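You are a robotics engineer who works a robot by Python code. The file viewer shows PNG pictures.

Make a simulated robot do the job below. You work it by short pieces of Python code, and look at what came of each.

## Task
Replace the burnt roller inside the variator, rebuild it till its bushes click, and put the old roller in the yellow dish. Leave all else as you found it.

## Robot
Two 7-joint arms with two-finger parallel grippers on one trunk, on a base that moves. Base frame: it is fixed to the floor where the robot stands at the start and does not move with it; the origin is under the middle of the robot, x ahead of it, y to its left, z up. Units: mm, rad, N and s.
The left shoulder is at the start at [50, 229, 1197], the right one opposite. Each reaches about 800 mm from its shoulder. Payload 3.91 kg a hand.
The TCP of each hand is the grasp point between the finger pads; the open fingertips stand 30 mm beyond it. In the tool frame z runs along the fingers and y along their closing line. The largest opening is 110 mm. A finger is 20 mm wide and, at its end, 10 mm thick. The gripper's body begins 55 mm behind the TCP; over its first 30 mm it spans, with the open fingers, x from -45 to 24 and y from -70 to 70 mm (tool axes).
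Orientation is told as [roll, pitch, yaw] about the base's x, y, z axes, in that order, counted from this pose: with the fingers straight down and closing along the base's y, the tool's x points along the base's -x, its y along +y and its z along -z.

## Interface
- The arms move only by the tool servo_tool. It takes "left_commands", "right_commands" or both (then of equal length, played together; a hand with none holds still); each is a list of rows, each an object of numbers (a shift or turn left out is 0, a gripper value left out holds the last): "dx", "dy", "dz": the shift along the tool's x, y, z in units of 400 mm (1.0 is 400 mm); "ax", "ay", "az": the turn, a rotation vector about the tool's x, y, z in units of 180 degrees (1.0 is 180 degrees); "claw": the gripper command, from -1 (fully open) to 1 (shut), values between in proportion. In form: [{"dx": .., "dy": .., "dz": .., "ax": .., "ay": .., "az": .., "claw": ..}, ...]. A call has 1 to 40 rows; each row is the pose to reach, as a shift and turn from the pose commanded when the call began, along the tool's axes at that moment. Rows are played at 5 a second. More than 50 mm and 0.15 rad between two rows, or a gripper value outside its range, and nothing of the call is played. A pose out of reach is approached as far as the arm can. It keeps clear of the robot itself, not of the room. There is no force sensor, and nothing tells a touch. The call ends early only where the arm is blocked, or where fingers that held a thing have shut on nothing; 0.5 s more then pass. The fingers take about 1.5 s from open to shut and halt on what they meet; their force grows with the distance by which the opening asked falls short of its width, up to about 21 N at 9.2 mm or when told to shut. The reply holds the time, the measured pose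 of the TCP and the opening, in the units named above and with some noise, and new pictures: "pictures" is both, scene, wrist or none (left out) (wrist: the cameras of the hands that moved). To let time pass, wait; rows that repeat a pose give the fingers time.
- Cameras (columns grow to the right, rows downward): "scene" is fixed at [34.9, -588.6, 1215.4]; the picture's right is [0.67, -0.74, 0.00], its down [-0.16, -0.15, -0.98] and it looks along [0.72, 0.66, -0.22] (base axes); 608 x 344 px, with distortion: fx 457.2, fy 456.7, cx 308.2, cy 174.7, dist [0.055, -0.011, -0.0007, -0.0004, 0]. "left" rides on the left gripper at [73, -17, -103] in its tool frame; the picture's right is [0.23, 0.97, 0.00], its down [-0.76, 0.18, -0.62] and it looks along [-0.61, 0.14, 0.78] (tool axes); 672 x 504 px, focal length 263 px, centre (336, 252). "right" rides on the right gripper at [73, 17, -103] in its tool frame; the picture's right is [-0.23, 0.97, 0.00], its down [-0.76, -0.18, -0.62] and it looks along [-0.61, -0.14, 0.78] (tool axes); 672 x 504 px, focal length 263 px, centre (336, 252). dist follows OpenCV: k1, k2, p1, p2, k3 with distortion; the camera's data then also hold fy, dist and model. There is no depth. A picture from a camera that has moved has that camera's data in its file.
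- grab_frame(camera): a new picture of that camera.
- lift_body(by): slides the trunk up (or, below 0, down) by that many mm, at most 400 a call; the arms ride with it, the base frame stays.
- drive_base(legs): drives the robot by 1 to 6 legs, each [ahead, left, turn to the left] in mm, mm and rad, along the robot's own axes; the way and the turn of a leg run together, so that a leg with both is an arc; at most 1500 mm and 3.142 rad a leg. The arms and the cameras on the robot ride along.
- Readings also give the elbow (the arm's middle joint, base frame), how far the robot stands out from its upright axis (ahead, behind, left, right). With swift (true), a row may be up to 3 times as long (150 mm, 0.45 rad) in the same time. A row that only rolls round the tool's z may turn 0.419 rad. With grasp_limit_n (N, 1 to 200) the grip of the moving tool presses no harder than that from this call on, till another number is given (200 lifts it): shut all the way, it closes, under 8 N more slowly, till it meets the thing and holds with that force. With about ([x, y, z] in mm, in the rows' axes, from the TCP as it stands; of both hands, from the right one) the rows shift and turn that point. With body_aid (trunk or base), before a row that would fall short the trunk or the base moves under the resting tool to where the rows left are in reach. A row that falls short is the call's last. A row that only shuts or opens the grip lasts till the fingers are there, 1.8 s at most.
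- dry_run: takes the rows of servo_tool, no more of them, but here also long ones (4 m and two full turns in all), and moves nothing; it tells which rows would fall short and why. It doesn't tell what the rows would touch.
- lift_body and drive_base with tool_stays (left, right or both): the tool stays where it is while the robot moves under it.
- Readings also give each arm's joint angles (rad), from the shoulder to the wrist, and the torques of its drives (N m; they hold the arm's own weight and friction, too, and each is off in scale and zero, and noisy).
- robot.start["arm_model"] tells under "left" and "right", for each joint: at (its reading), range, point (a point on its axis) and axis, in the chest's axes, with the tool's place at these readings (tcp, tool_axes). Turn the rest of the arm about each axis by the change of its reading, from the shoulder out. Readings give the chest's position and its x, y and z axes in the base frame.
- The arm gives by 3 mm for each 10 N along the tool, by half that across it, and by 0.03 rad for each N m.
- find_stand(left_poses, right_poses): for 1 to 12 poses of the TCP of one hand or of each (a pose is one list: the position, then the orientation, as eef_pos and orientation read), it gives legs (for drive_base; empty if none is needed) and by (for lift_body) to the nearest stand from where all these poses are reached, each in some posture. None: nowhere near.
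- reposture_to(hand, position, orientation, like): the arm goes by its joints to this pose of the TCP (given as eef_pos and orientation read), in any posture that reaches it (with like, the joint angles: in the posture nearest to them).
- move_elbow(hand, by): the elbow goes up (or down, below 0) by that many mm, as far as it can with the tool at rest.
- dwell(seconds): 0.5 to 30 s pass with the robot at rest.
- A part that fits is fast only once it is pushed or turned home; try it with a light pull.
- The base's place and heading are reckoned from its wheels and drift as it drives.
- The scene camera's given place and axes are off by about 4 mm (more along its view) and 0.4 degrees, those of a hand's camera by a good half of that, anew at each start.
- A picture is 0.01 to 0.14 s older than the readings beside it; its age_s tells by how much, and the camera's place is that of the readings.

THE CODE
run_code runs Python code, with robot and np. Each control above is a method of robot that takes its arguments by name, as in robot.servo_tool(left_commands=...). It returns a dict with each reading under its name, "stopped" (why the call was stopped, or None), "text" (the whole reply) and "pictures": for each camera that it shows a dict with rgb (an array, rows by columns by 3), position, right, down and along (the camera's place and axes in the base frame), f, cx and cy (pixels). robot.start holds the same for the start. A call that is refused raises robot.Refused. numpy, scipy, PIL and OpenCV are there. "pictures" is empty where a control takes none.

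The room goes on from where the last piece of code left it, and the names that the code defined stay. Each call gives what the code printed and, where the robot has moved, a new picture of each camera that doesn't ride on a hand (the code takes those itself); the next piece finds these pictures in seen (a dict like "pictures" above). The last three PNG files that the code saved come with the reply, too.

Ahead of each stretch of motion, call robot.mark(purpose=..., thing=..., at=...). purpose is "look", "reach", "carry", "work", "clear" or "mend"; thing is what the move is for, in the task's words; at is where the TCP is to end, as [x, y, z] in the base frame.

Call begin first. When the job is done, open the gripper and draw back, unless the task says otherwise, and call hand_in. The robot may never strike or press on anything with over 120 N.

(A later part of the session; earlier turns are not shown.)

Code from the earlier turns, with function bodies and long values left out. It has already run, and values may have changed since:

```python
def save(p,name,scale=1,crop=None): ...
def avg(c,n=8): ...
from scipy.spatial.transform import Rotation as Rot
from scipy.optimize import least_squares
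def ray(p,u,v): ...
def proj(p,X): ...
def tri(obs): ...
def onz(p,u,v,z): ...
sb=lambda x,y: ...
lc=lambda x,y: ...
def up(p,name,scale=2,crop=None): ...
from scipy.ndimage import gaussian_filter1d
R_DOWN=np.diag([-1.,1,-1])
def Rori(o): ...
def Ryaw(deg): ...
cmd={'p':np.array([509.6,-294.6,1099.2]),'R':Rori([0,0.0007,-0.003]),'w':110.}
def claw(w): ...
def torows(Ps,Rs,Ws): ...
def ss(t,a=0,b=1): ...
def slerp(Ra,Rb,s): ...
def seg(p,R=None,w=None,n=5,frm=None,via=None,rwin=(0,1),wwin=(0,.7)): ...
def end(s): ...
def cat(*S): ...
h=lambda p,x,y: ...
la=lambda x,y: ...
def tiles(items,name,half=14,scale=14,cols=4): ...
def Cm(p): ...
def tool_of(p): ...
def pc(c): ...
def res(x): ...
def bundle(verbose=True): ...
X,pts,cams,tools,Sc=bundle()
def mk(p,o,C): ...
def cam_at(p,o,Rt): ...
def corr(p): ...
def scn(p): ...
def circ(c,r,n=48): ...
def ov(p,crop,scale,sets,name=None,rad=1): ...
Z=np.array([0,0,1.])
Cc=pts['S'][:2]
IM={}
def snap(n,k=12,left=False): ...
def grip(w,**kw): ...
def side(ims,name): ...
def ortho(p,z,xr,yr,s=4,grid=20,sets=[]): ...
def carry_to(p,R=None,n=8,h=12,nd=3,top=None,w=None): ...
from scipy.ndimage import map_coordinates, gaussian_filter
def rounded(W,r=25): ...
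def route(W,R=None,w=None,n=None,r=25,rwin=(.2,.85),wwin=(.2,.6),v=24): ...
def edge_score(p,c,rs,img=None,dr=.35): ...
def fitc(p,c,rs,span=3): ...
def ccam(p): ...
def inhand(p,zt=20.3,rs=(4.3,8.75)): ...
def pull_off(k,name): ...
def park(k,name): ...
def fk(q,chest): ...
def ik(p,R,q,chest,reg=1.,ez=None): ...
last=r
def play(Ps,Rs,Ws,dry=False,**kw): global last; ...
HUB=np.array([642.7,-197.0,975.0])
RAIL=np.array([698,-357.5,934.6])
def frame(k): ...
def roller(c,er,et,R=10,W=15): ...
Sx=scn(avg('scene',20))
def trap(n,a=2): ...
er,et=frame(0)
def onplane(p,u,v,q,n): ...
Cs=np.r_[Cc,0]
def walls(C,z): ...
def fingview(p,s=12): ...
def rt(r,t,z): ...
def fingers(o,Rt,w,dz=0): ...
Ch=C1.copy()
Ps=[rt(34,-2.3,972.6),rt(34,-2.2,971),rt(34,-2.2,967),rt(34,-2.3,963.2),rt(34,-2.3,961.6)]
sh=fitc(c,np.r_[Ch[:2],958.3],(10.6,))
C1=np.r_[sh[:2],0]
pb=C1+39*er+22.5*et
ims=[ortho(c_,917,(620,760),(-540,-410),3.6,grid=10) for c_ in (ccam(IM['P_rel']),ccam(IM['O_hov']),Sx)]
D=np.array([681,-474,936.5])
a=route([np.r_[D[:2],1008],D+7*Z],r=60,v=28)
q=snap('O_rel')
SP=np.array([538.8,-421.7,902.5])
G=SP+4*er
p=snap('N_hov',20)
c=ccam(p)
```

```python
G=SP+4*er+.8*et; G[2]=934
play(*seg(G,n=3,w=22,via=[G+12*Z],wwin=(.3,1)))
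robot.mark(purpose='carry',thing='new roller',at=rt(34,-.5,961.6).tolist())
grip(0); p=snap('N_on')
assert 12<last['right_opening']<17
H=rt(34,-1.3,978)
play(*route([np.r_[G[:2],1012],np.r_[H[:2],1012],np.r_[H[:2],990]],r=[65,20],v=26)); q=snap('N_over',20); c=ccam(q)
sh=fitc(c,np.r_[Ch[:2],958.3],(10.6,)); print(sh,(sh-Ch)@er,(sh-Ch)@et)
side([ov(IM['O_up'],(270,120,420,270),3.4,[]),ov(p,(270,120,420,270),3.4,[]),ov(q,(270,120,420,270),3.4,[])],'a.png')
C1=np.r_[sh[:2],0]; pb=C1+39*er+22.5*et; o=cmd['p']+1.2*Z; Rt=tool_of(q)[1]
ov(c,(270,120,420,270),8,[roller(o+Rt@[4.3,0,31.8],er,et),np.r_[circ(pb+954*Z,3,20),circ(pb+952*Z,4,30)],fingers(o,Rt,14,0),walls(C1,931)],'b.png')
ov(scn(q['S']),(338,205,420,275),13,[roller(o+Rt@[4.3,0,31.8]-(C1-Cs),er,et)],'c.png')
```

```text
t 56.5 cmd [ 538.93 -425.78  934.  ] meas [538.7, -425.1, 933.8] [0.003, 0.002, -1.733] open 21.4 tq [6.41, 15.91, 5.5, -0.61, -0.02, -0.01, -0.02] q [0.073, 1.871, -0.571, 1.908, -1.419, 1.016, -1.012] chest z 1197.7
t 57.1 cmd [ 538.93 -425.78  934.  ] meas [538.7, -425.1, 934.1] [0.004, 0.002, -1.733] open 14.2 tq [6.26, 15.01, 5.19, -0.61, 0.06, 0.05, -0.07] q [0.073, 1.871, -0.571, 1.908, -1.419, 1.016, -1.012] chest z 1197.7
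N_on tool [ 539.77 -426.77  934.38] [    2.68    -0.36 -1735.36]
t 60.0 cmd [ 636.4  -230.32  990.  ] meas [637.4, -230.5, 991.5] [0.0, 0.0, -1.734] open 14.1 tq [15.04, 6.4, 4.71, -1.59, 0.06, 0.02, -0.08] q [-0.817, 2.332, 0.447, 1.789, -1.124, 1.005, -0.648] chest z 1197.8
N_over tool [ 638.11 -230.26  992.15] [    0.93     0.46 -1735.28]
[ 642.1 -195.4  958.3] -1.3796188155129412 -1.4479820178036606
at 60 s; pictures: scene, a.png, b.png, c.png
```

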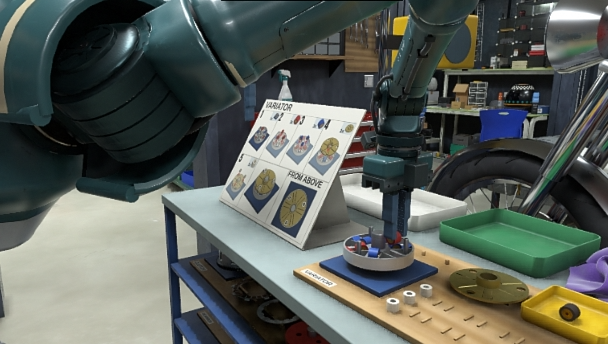

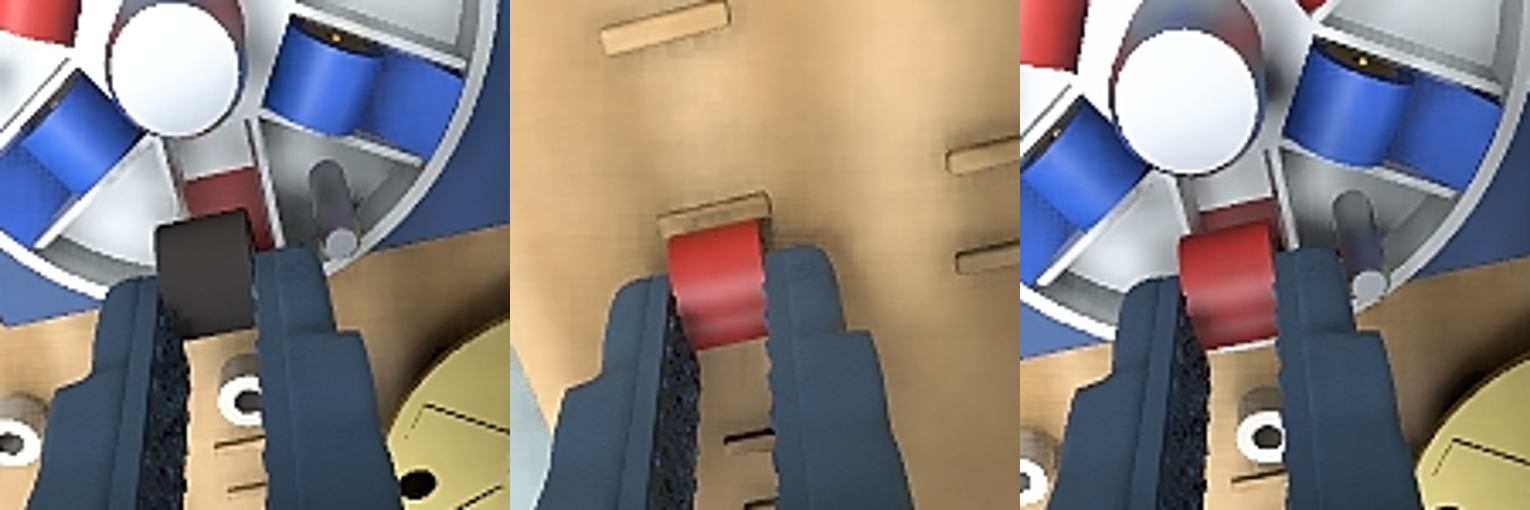

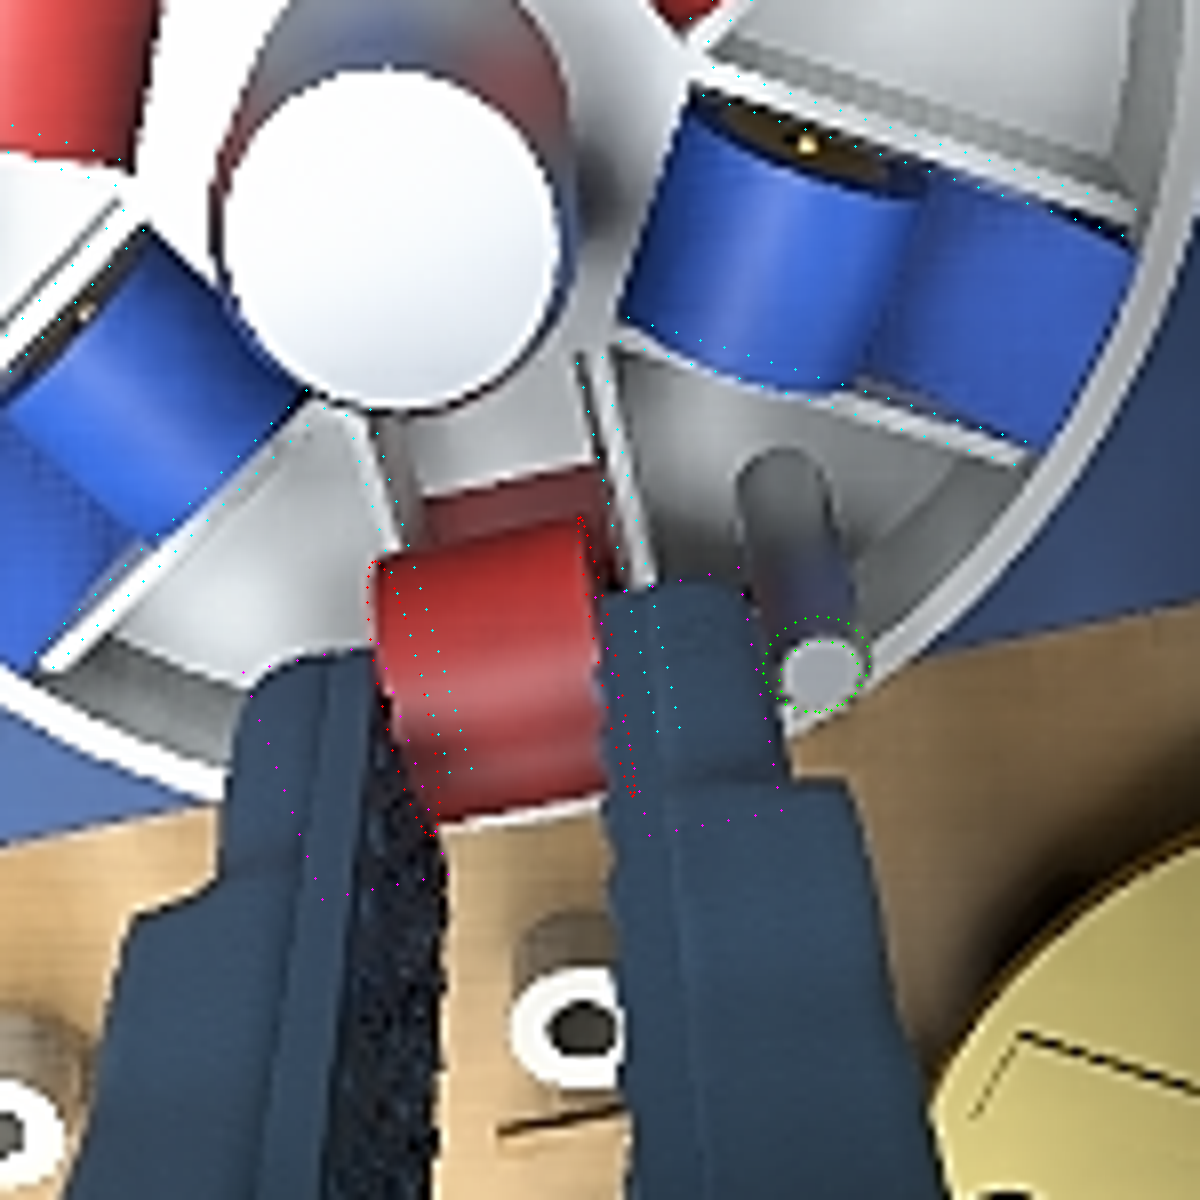

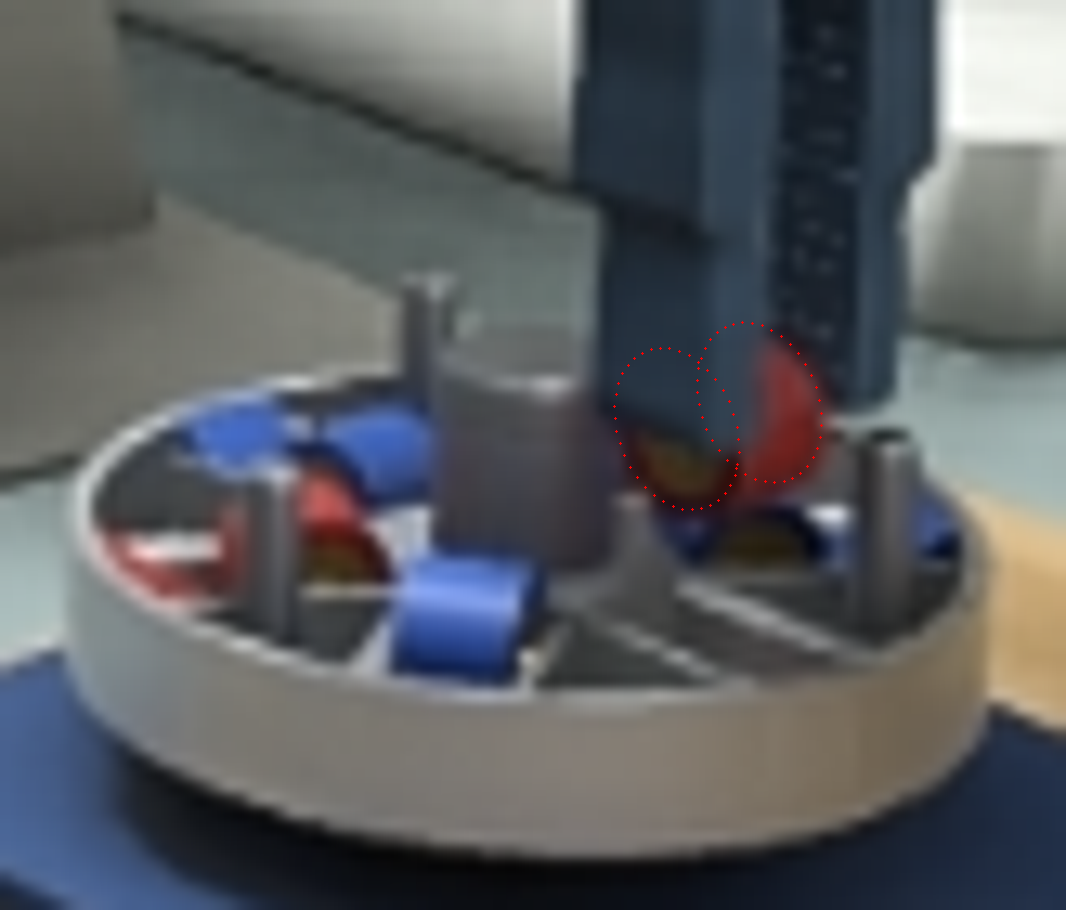

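```python
Ch=C1.copy()
play(*seg(rt(34,-.3,973.5),n=4)); q=snap('N_low',20); c=ccam(q)
sh=fitc(c,np.r_[Ch[:2],958.3],(10.6,)); print(sh,(sh-Ch)@er,(sh-Ch)@et)
C1=np.r_[sh[:2],0]; pb=C1+39*er+22.5*et; o=cmd['p']+1.2*Z; Rt=tool_of(q)[1]
print('hand r,t',(o-C1)@er,(o-C1)@et)
ov(c,(290,150,400,260),11,[roller(o+Rt@[4.7,0,31.8+12],er,et),np.r_[circ(pb+954*Z,3,20),circ(pb+952*Z,4,30)],walls(C1,931)],'b.png')
```

```text
t 61.1 cmd [ 636.18 -228.88  973.5 ] meas [634.5, -228.5, 977.3] [0.0, 0.0, -1.734] open 14.1 tq [14.76, 6.63, 4.54, -1.26, -0.07, -0.01, -0.03] q [-0.855, 2.342, 0.44, 1.791, -1.141, 0.965, -0.632] chest z 1197.8
N_low tool [ 636.4  -229.07  975.29] [   -0.96    -0.94 -1735.17]
[ 643.1 -195.6  958.3] 0.03194126384168177 1.019303564039777
hand r,t 33.96805873615832 -1.3193035640397193
at 61 s; pictures: scene, b.png
```

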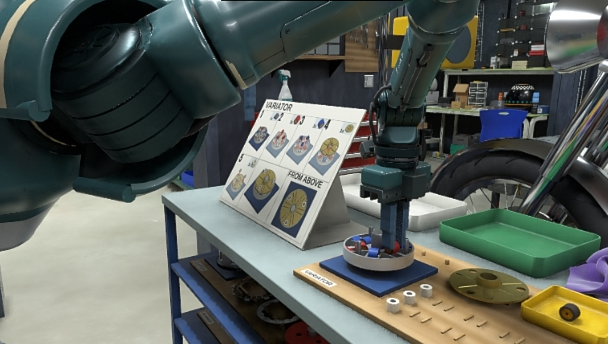

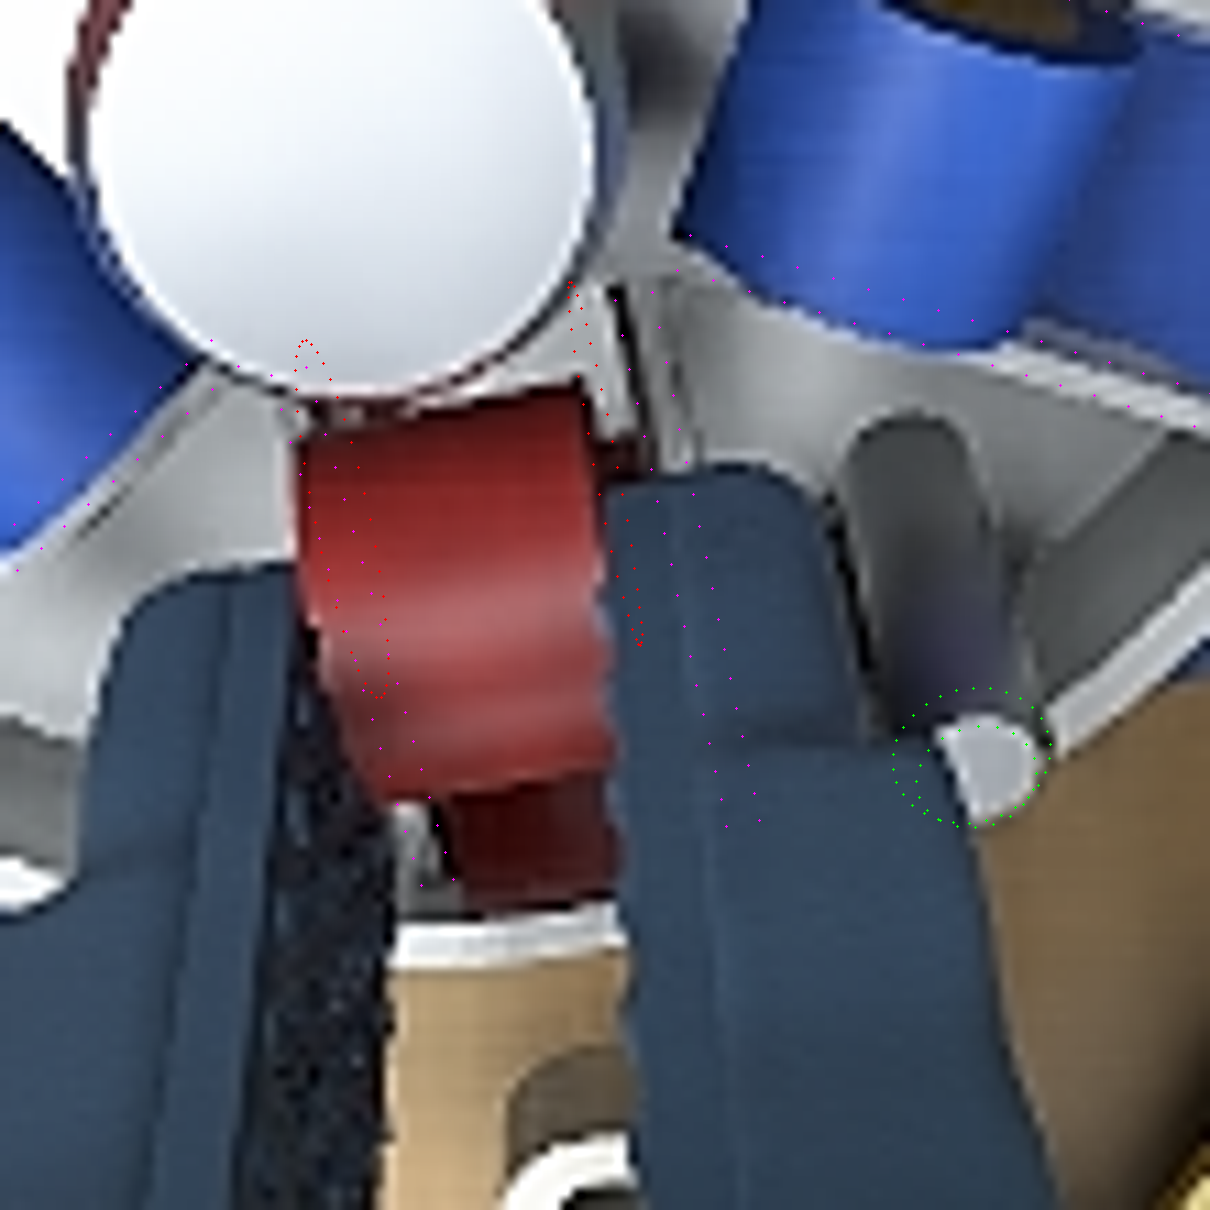

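```python
Ch=C1.copy()
Ps=[rt(34,0,973.3),rt(34,0,971.5),rt(34,0,967.5),rt(34,0,963.5),rt(34,0,961.6)]
play(Ps,[cmd['R']]*5,[0]*5); q=snap('N_in',20); c=ccam(q)
sh=fitc(c,np.r_[Ch[:2],958.3],(10.6,)); C1=np.r_[sh[:2],0]; o=cmd['p']+1.2*Z; Rt=tool_of(q)[1]
print('hand r,t',(o-C1)@er,(o-C1)@et)
side([ov(IM['O_on'],(270,120,420,270),5,[]),ov(c,(270,120,420,270),5,[roller(o+Rt@[4.7,0,31.8],er,et),walls(C1,931)])],'a.png')
side([ov(IM['O_on']['S'],(358,215,420,275),11,[]),ov(q['S'],(358,215,420,275),11,[])],'b.png')
```

```text
t 62.3 cmd [ 637.48 -229.13  961.6 ] meas [638.0, -226.3, 965.5] [0.002, 0.0, -1.734] open 14.1 tq [13.03, 6.29, 3.86, -1.4, -0.04, -0.1, -0.05] q [-0.888, 2.353, 0.44, 1.777, -1.148, 0.939, -0.63] chest z 1197.9
N_in tool [ 637.65 -228.45  964.26] [    0.76     0.35 -1735.85]
hand r,t 33.45728678548661 0.21321905823005616
at 62 s; pictures: scene, a.png, b.png
```

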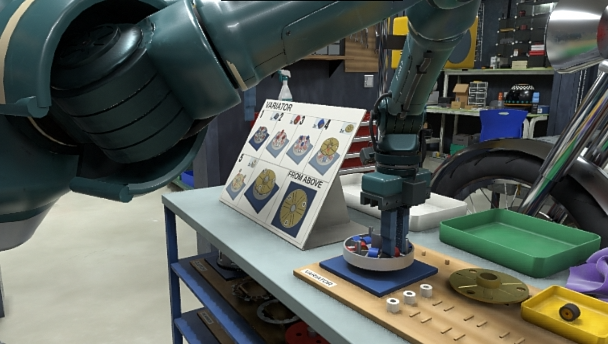

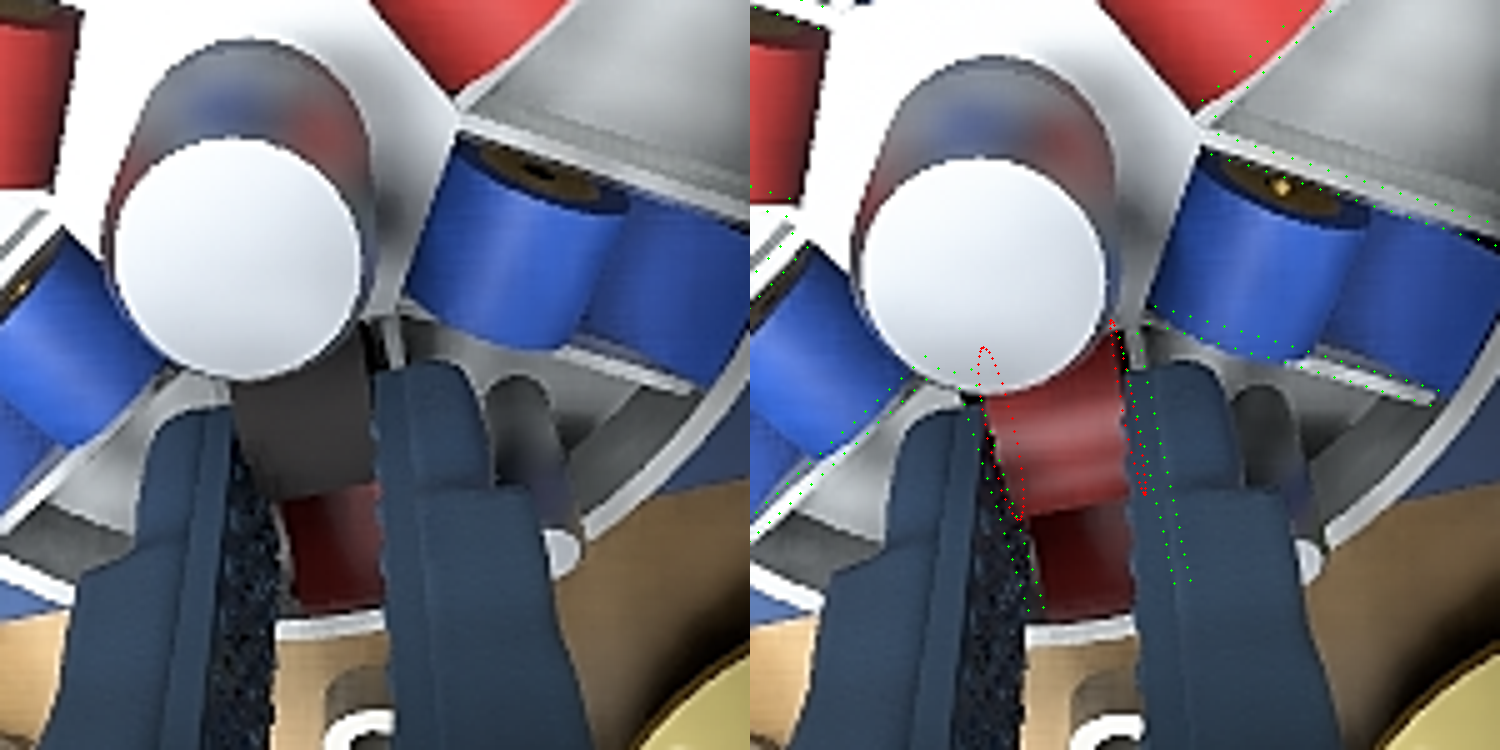

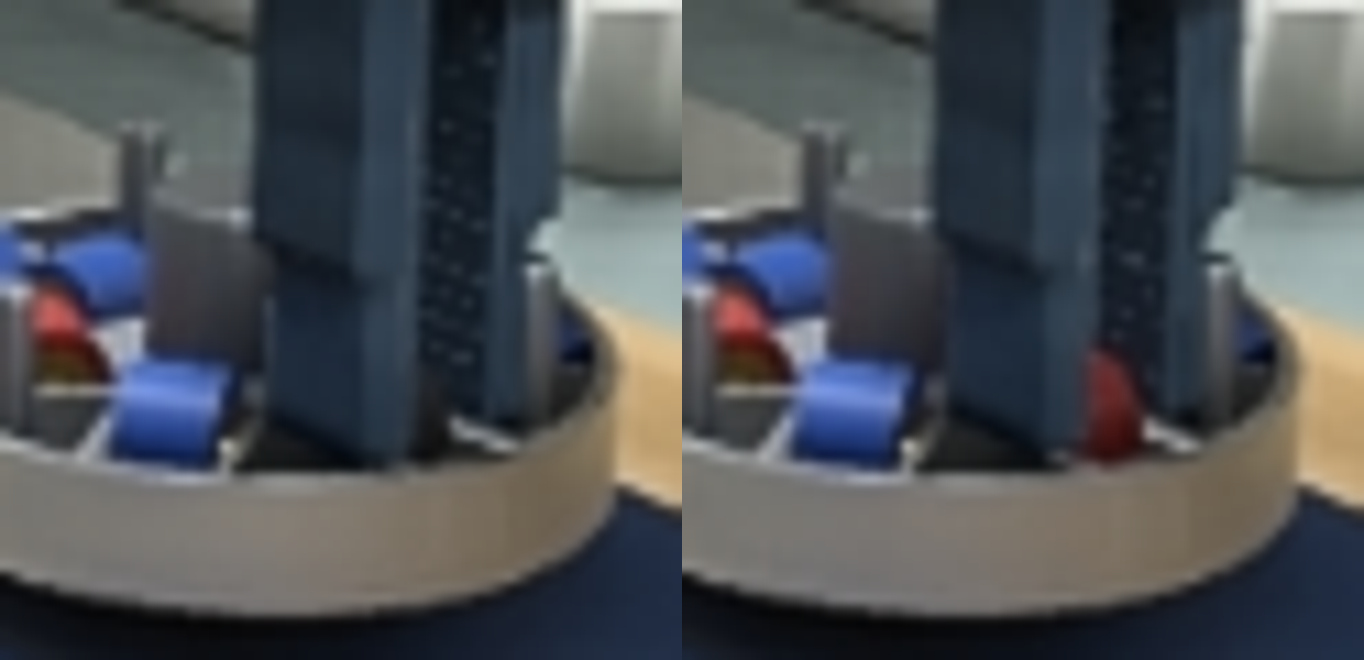

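```python
robot.mark(purpose='clear',thing='new roller',at=rt(34,-1.5,1005).tolist())
play([rt(34,-.6,961.6),rt(34,-1.3,961.6)],[cmd['R']]*2,[19]*2); p=snap('N_rel')
assert last['right_opening']>17.5
play(*seg(rt(34,-1.5,1000),n=5)); q=snap('N_done',20); c=ccam(q)
sh=fitc(c,np.r_[Ch[:2],958.3],(10.6,)); C1=np.r_[sh[:2],0]
ov(c,(220,20,460,260),4.6,[roller(C1+931*Z+29*frame(k)[0],*frame(k)) for k in range(6)],'a.png')
ov(scn(q['S']),(338,220,420,275),15,[roller(np.r_[Cc,931]+29*frame(k)[0],*frame(k)) for k in (0,1,5)],'b.png')
```

```text
t 63.1 cmd [ 636.2  -228.92  961.6 ] meas [635.6, -227.2, 964.4] [0.002, 0.0, -1.736] open 18.6 tq [14.31, 6.17, 4.0, -1.54, -0.26, -0.13, -0.04] q [-0.887, 2.351, 0.438, 1.784, -1.154, 0.935, -0.627] chest z 1197.8
N_rel tool [ 635.71 -228.28  963.58] [   -0.86     0.47 -1737.  ]
t 64.4 cmd [ 636.   -228.88 1000.  ] meas [635.0, -228.2, 1001.4] [0.002, 0.0, -1.734] open 19.1 tq [14.46, 6.16, 4.88, -1.86, 0.13, 0.1, -0.09] q [-0.792, 2.335, 0.445, 1.796, -1.112, 1.021, -0.649] chest z 1197.8
N_done tool [ 635.09 -229.13 1000.59] [   -0.52     0.24 -1736.23]
at 64 s; pictures: scene, a.png, b.png
```

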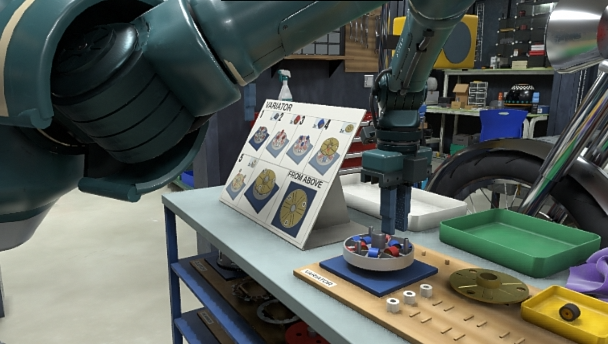

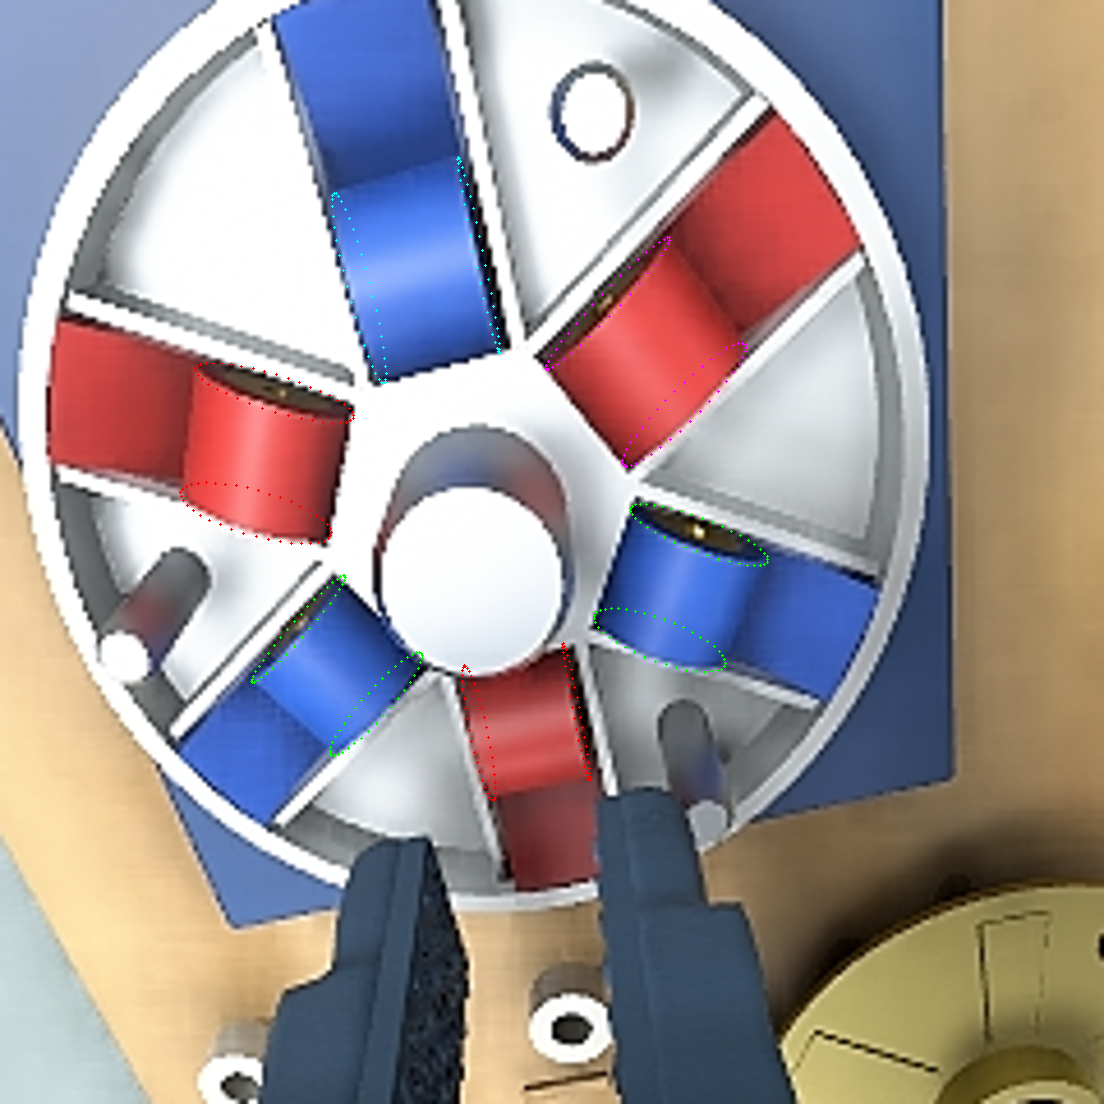

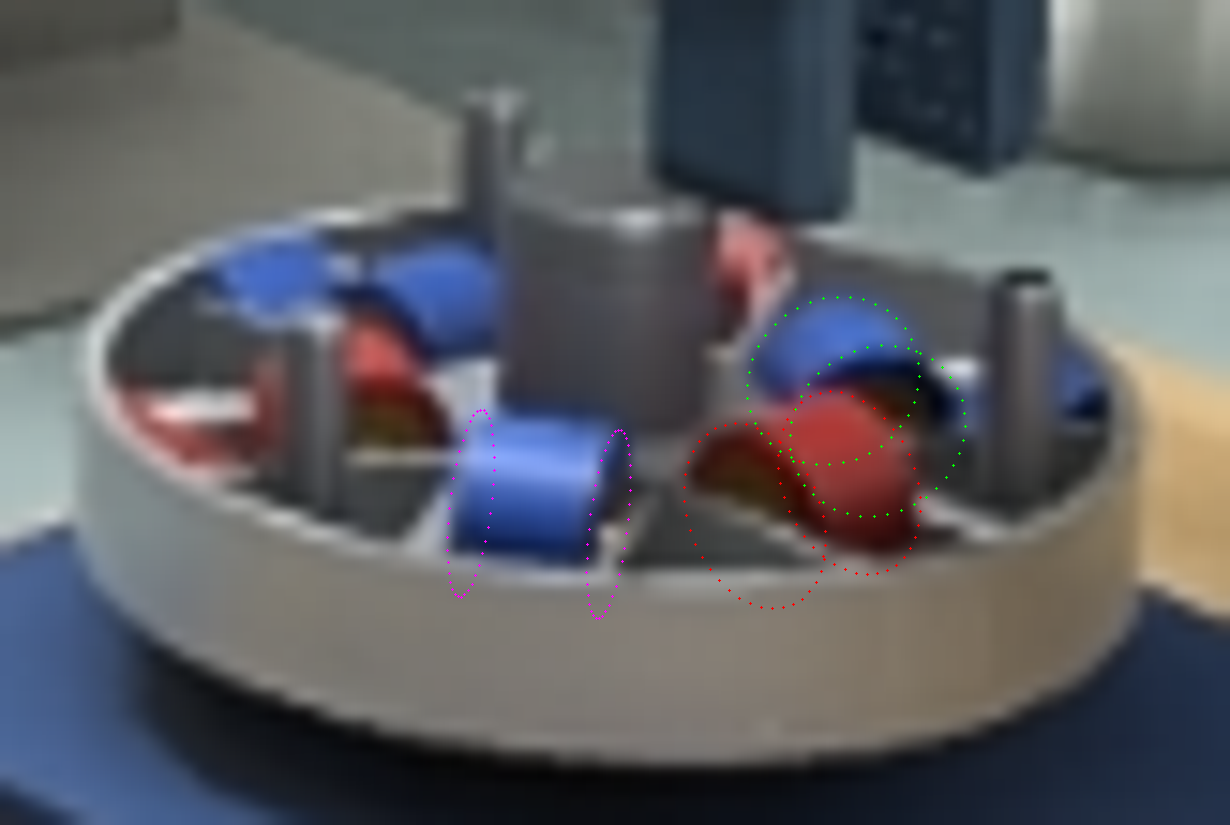

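```python
s=route([np.r_[RAIL[:2],1003],np.r_[RAIL[:2],955]],Ryaw(-10),w=45,n=12,r=45,wwin=(.1,.7))
s=(s[0],[slerp(cmd['R'],Ryaw(-10),u) for u in trap(12)],s[2])
robot.mark(purpose='reach',thing='variator plate',at=(RAIL-2*Z).tolist())
play(*s); p=snap('P2_hov',16)
from scipy.optimize import minimize
def plate_fit(p,z0,show=None):
    """plate pose in the hand's level frame (x ahead, y left, z up from the TCP); z0 = top of the disc"""
    c=cam_at(p,np.zeros(3),R_DOWN); img=gaussian_filter(np.log(p['rgb'].astype(float)+15),(.7,.7,0))
    h0=fitc(c,[0,0,z0+11],(17,12.6))
    def parts(x):
        C=np.array(x[:3]); return [(C+11*Z,17),(C+11*Z,12.6),(C,55.2)]+[(C+45*np.array([np.cos(a),np.sin(a),0]),6.1) for a in np.radians(x[3]+np.array([180,60,-60]))]
    def f(x): return -sum(edge_score(c,q,(r,),img)*w for (q,r),w in zip(parts(x),(1,1,1.5,1,.4,0)))
    best=min((minimize(f,np.r_[h0[0]-.55*dz,h0[1],z0+dz,0],method='Powell',options=dict(xtol=.02,direc=np.diag([.3,.3,.3,.3]))) for dz in (-1.5,0,1.5)),key=lambda s:s.fun)
    im=ov(c,(210,70,470,310),3,[circ(q,r,int(20+r*2)) for q,r in parts(best.x)])
    return best.x,im
xa,ia=plate_fit(IM['P_up'],-32.3); xb,ib=plate_fit(IM['P_rel'],-34); xc,ic=plate_fit(p,-54.5); print(xa,xb,xc); side([ia,ic],'a.png')
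```

```text
t 67.2 cmd [ 698.  -357.5  955. ] meas [697.9, -356.6, 955.7] [0.002, 0.003, -0.174] open 46.1 tq [15.87, 6.32, 4.69, -1.38, -0.05, 0.01, -0.02] q [-1.049, 2.154, 0.56, 1.372, -1.14, 1.108, -2.632] chest z 1198.0
P2_hov tool [ 697.38 -356.33  954.81] [   1.47    3.6  -173.8 ]
[ -0.74   0.15 -31.11   0.53] [ -0.88   0.02 -32.82   0.43] [ -0.33   0.22 -51.97   0.66]
at 67 s; pictures: scene, a.png
```

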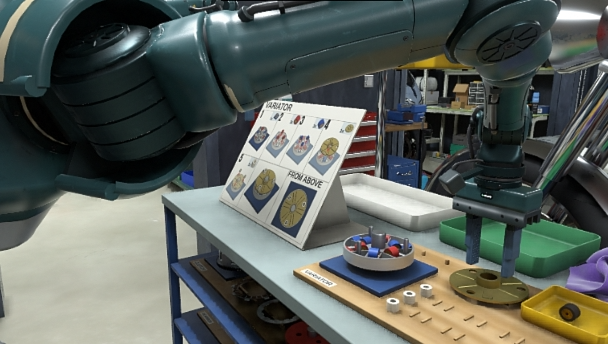

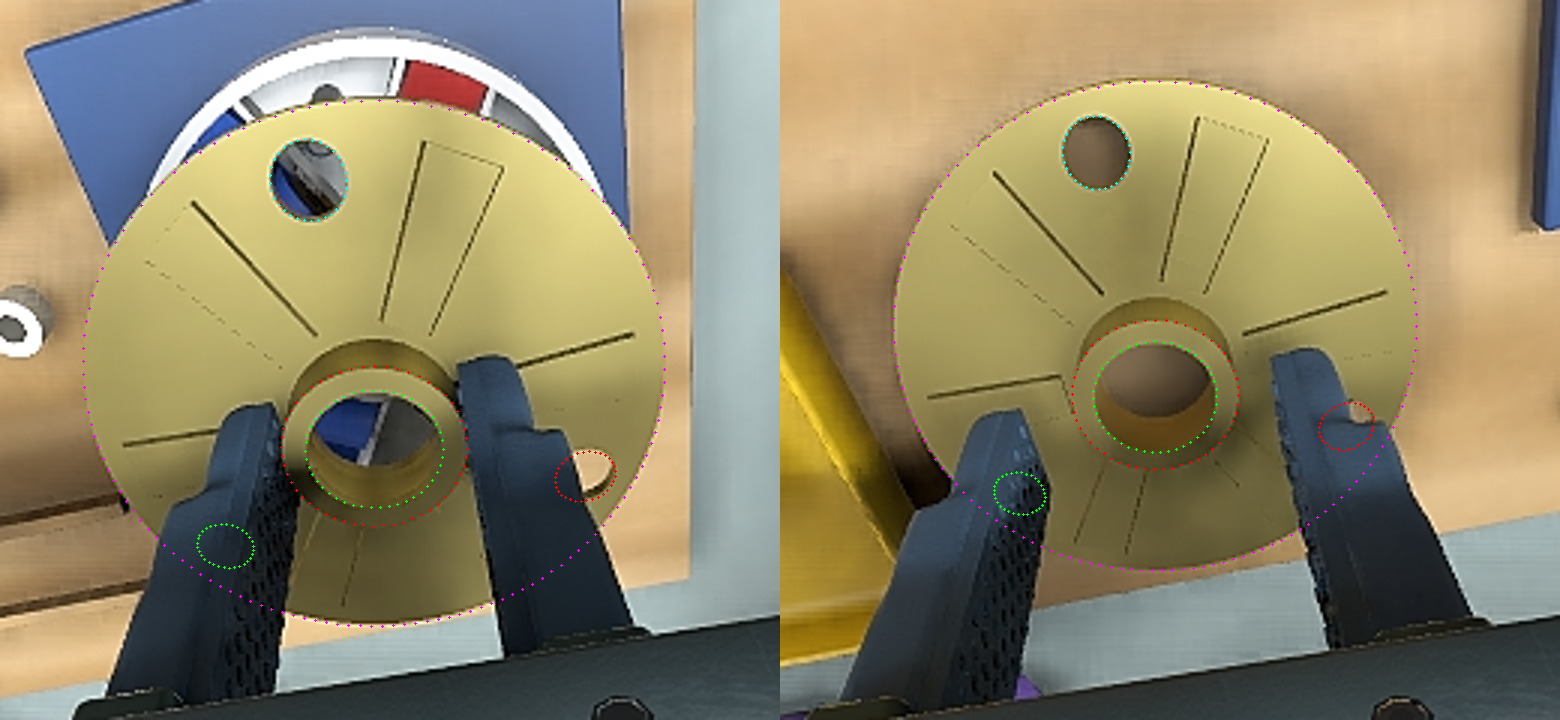

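```python
G=np.array([698.2,-357.4,934.1])
play(*seg(G,n=3))
robot.mark(purpose='carry',thing='variator plate',at=HUB.tolist())
grip(0); p=snap('P2_on'); xb,ib=plate_fit(p,-31.3); print(xb)
assert 31<last['right_opening']<36
play(*route([np.r_[G[:2],1014],np.r_[HUB[:2],1014],np.r_[HUB[:2],998]],r=[45,16],v=21)); q=snap('P2_over',20)
xc,ic=plate_fit(q,-31.3); print(xa,xc); side([ia,ic],'a.png')
BC=np.array([pts['b%d'%i] for i in range(4)])
def locate(p,show=None,sig=.002):
    """hand pose in the map, from the edges of the blue base"""
    o0,R0_=tool_of(p); rgb=gaussian_filter(p['rgb'].astype(float),(.6,.6,0)); red=rgb[...,0]; x=np.zeros(6)
    pose=lambda x:(o0+x[:3],Rot.from_rotvec(x[3:]).as_matrix()@R0_)
    for it in range(3):
        c=cam_at(p,*pose(x)); Q=[];U=[];N=[]
        for i in range(4):
            a,b=BC[i],BC[(i+1)%4]; out=(a+b)/2-BC.mean(0); out/=np.linalg.norm(out)
            dz=-7.3 if (c['position']-a)@out>0 else 0
            for s in np.linspace(.04,.96,50):
                q=a+(b-a)*s+dz*Z; u,u2,u3=proj(c,[q,q+(b-a)*.01,q+out]); t=(u2-u)/np.linalg.norm(u2-u); n=np.array([-t[1],t[0]]); n*=np.sign(n@(u3-u))
                if not(9<u[0]<662 and 9<u[1]<494): continue
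                k=np.arange(-7,7.01,.1); L=u+np.outer(k,n); pr=np.stack([map_coordinates(rgb[...,j],[L[:,1],L[:,0]],order=1) for j in range(3)],1)
                if not(pr[0,2]>1.5*pr[0,0] and pr[0,2]>1.3*pr[0,1] and pr[-1,0]>1.25*pr[-1,2] and pr[-1,0]>1.1*pr[-1,1]): continue
                g=gaussian_filter1d(pr[:,0],6,order=1); j=np.argmax(g); Q.append(q);U.append(L[j]);N.append(n)
        Q,U,N=map(np.array,(Q,U,N))
        f=lambda x: np.r_[np.sum((proj(cam_at(p,*pose(x)),Q)-U)*N,1)/.8,x[:3]/2,x[3:]/sig]
        so=least_squares(f,x,loss='soft_l1',x_scale=[1,1,1,.003,.003,.003]); x=so.x
    if show: ov(cam_at(p,*pose(x)),(100,0,600,330),2.5,[Q],show)
    return pose(x)+(len(Q),np.std(so.fun[:-6])*.8)
for n,xx in [('P_on',xa),('P_up',xa),('P2_over',xc)]:
    o,Rt,k,e=locate(IM[n],'b.png'); print(n,o,Rot.from_matrix(Rt@R_DOWN).as_euler('xyz')*1e3,k,round(e,2),'plate',o+Rt@R_DOWN@xx[:3])
ov(q['S'],(330,190,430,285),11,[],'c.png')
```

```text
t 68.3 cmd [ 698.2 -357.4  934.1] meas [696.9, -356.5, 937.1] [0.002, 0.003, -0.175] open 46.1 tq [15.99, 6.09, 4.63, -1.46, 0.09, 0.12, -0.05] q [-1.082, 2.182, 0.52, 1.354, -1.105, 1.045, -2.646] chest z 1195.6
t 69.0 cmd [ 698.2 -357.4  934.1] meas [697.2, -356.1, 937.2] [0.002, 0.003, -0.175] open 33.8 tq [14.98, 6.5, 4.4, -1.75, -0.07, 0.11, -0.07] q [-1.082, 2.183, 0.522, 1.354, -1.103, 1.045, -2.646] chest z 1195.7
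P2_on tool [ 697.26 -356.95  935.39] [   1.08    2.6  -177.61]
[ -1.2    0.12 -31.91   0.72]
t 72.0 cmd [ 642.7 -197.   998. ] meas [643.7, -194.9, 999.9] [0.003, 0.003, -0.177] open 33.8 tq [16.1, 5.95, 5.75, -2.01, 0.13, 0.03, -0.11] q [-0.888, 2.379, 0.571, 1.758, -1.127, 1.052, -2.135] chest z 1195.9
P2_over tool [ 642.93 -195.66  997.73] [   0.78    3.45 -178.98]
[ -0.74   0.15 -31.11   0.53] [ -1.29   0.14 -31.73   0.67]
P_on [ 642.09 -198.22  974.85] [   0.51   -2.44 -174.46] 89 0.11 plate [ 641.46 -197.95  943.74]
P_up [ 642.25 -197.58 1016.57] [  -1.22   -3.65 -173.25] 74 0.1 plate [ 641.65 -197.37  985.46]
P2_over [ 643.06 -197.83  996.72] [   0.65    3.35 -180.22] 76 0.1 plate [ 641.72 -197.42  964.99]
at 72 s; pictures: scene, a.png, b.png, c.png
```

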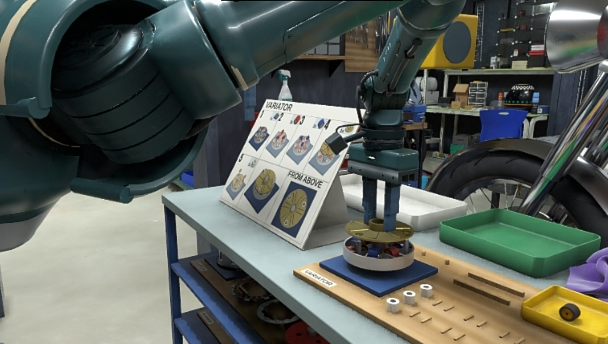

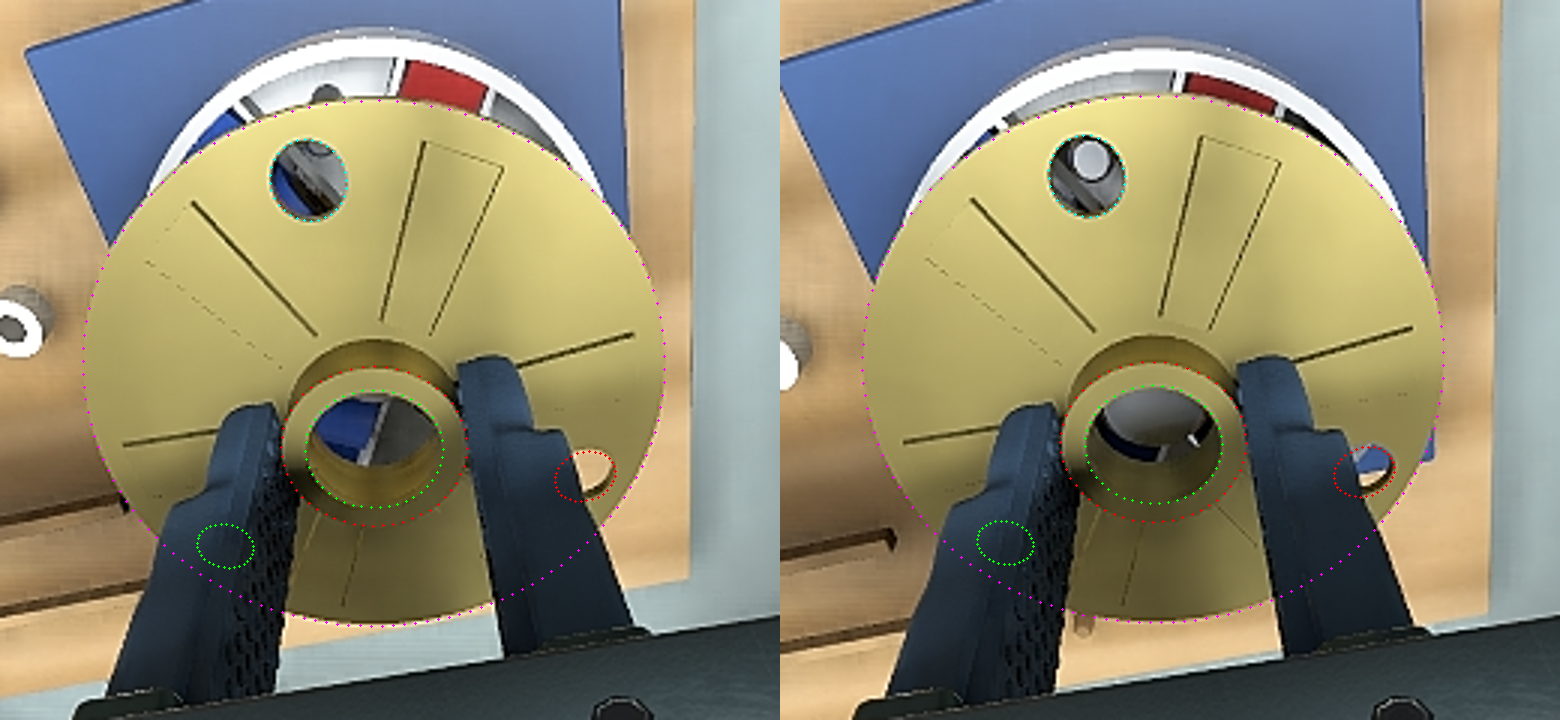

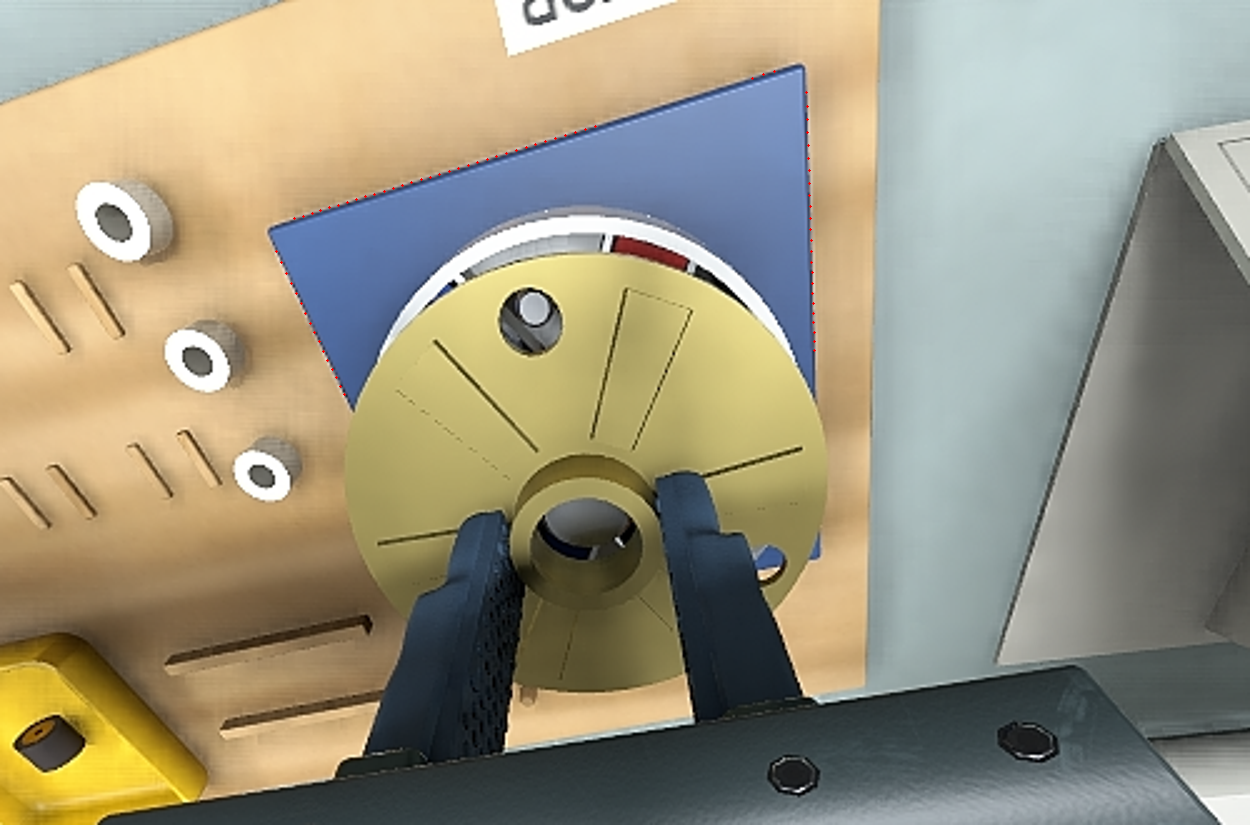

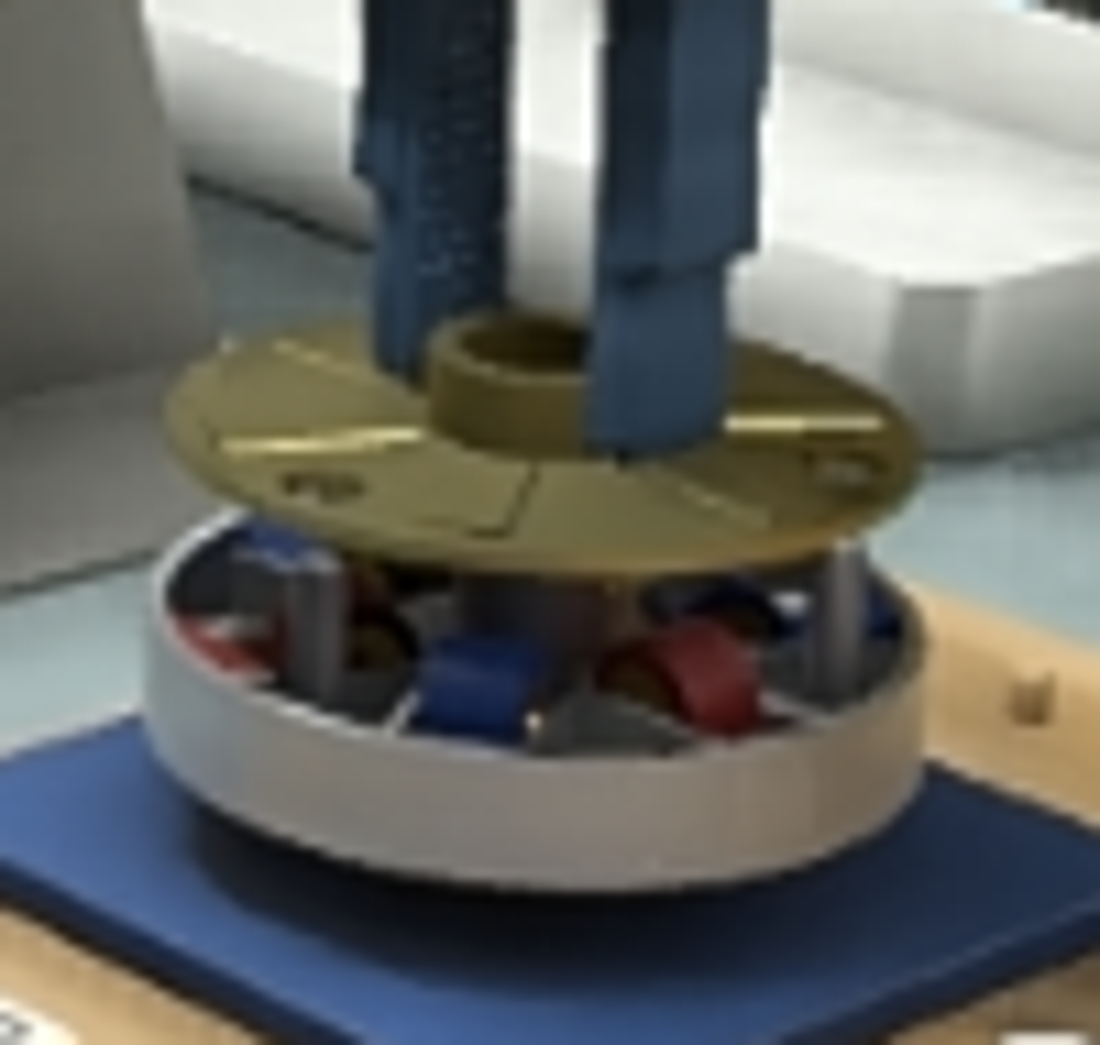

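```python
xy=HUB[:2]+[.1,-.1]
Ps=[np.r_[xy,z] for z in (996.3,994,991.5,988.5,985,981,977.5,975.6)]
play(Ps,[cmd['R']]*8,[0]*8); q=snap('P2_in',16); xc,ic=plate_fit(q,-31.7)
o,Rt,k,e=locate(q); print(xc,o,'plate',o+Rt@R_DOWN@xc[:3])
side([ov(IM['P_on'],(210,70,470,310),3,[]),ov(q,(210,70,470,310),3,[])],'a.png')
side([ov(IM['P_on']['S'],(338,215,420,275),9,[]),ov(q['S'],(338,215,420,275),9,[])],'b.png')
```

```text
t 73.7 cmd [ 642.8 -197.1  975.6] meas [642.9, -196.3, 977.5] [0.003, 0.003, -0.176] open 33.8 tq [15.61, 5.56, 5.17, -1.89, 0.01, 0.01, -0.06] q [-0.934, 2.388, 0.559, 1.754, -1.152, 1.004, -2.126] chest z 1195.9
P2_in tool [ 643.7  -195.05  977.33] [   2.29    1.83 -176.42]
[ -1.21   0.16 -31.76   0.82] [ 642.81 -198.31  975.73] plate [ 641.61 -197.86  943.97]
at 74 s; pictures: scene, a.png, b.png
```

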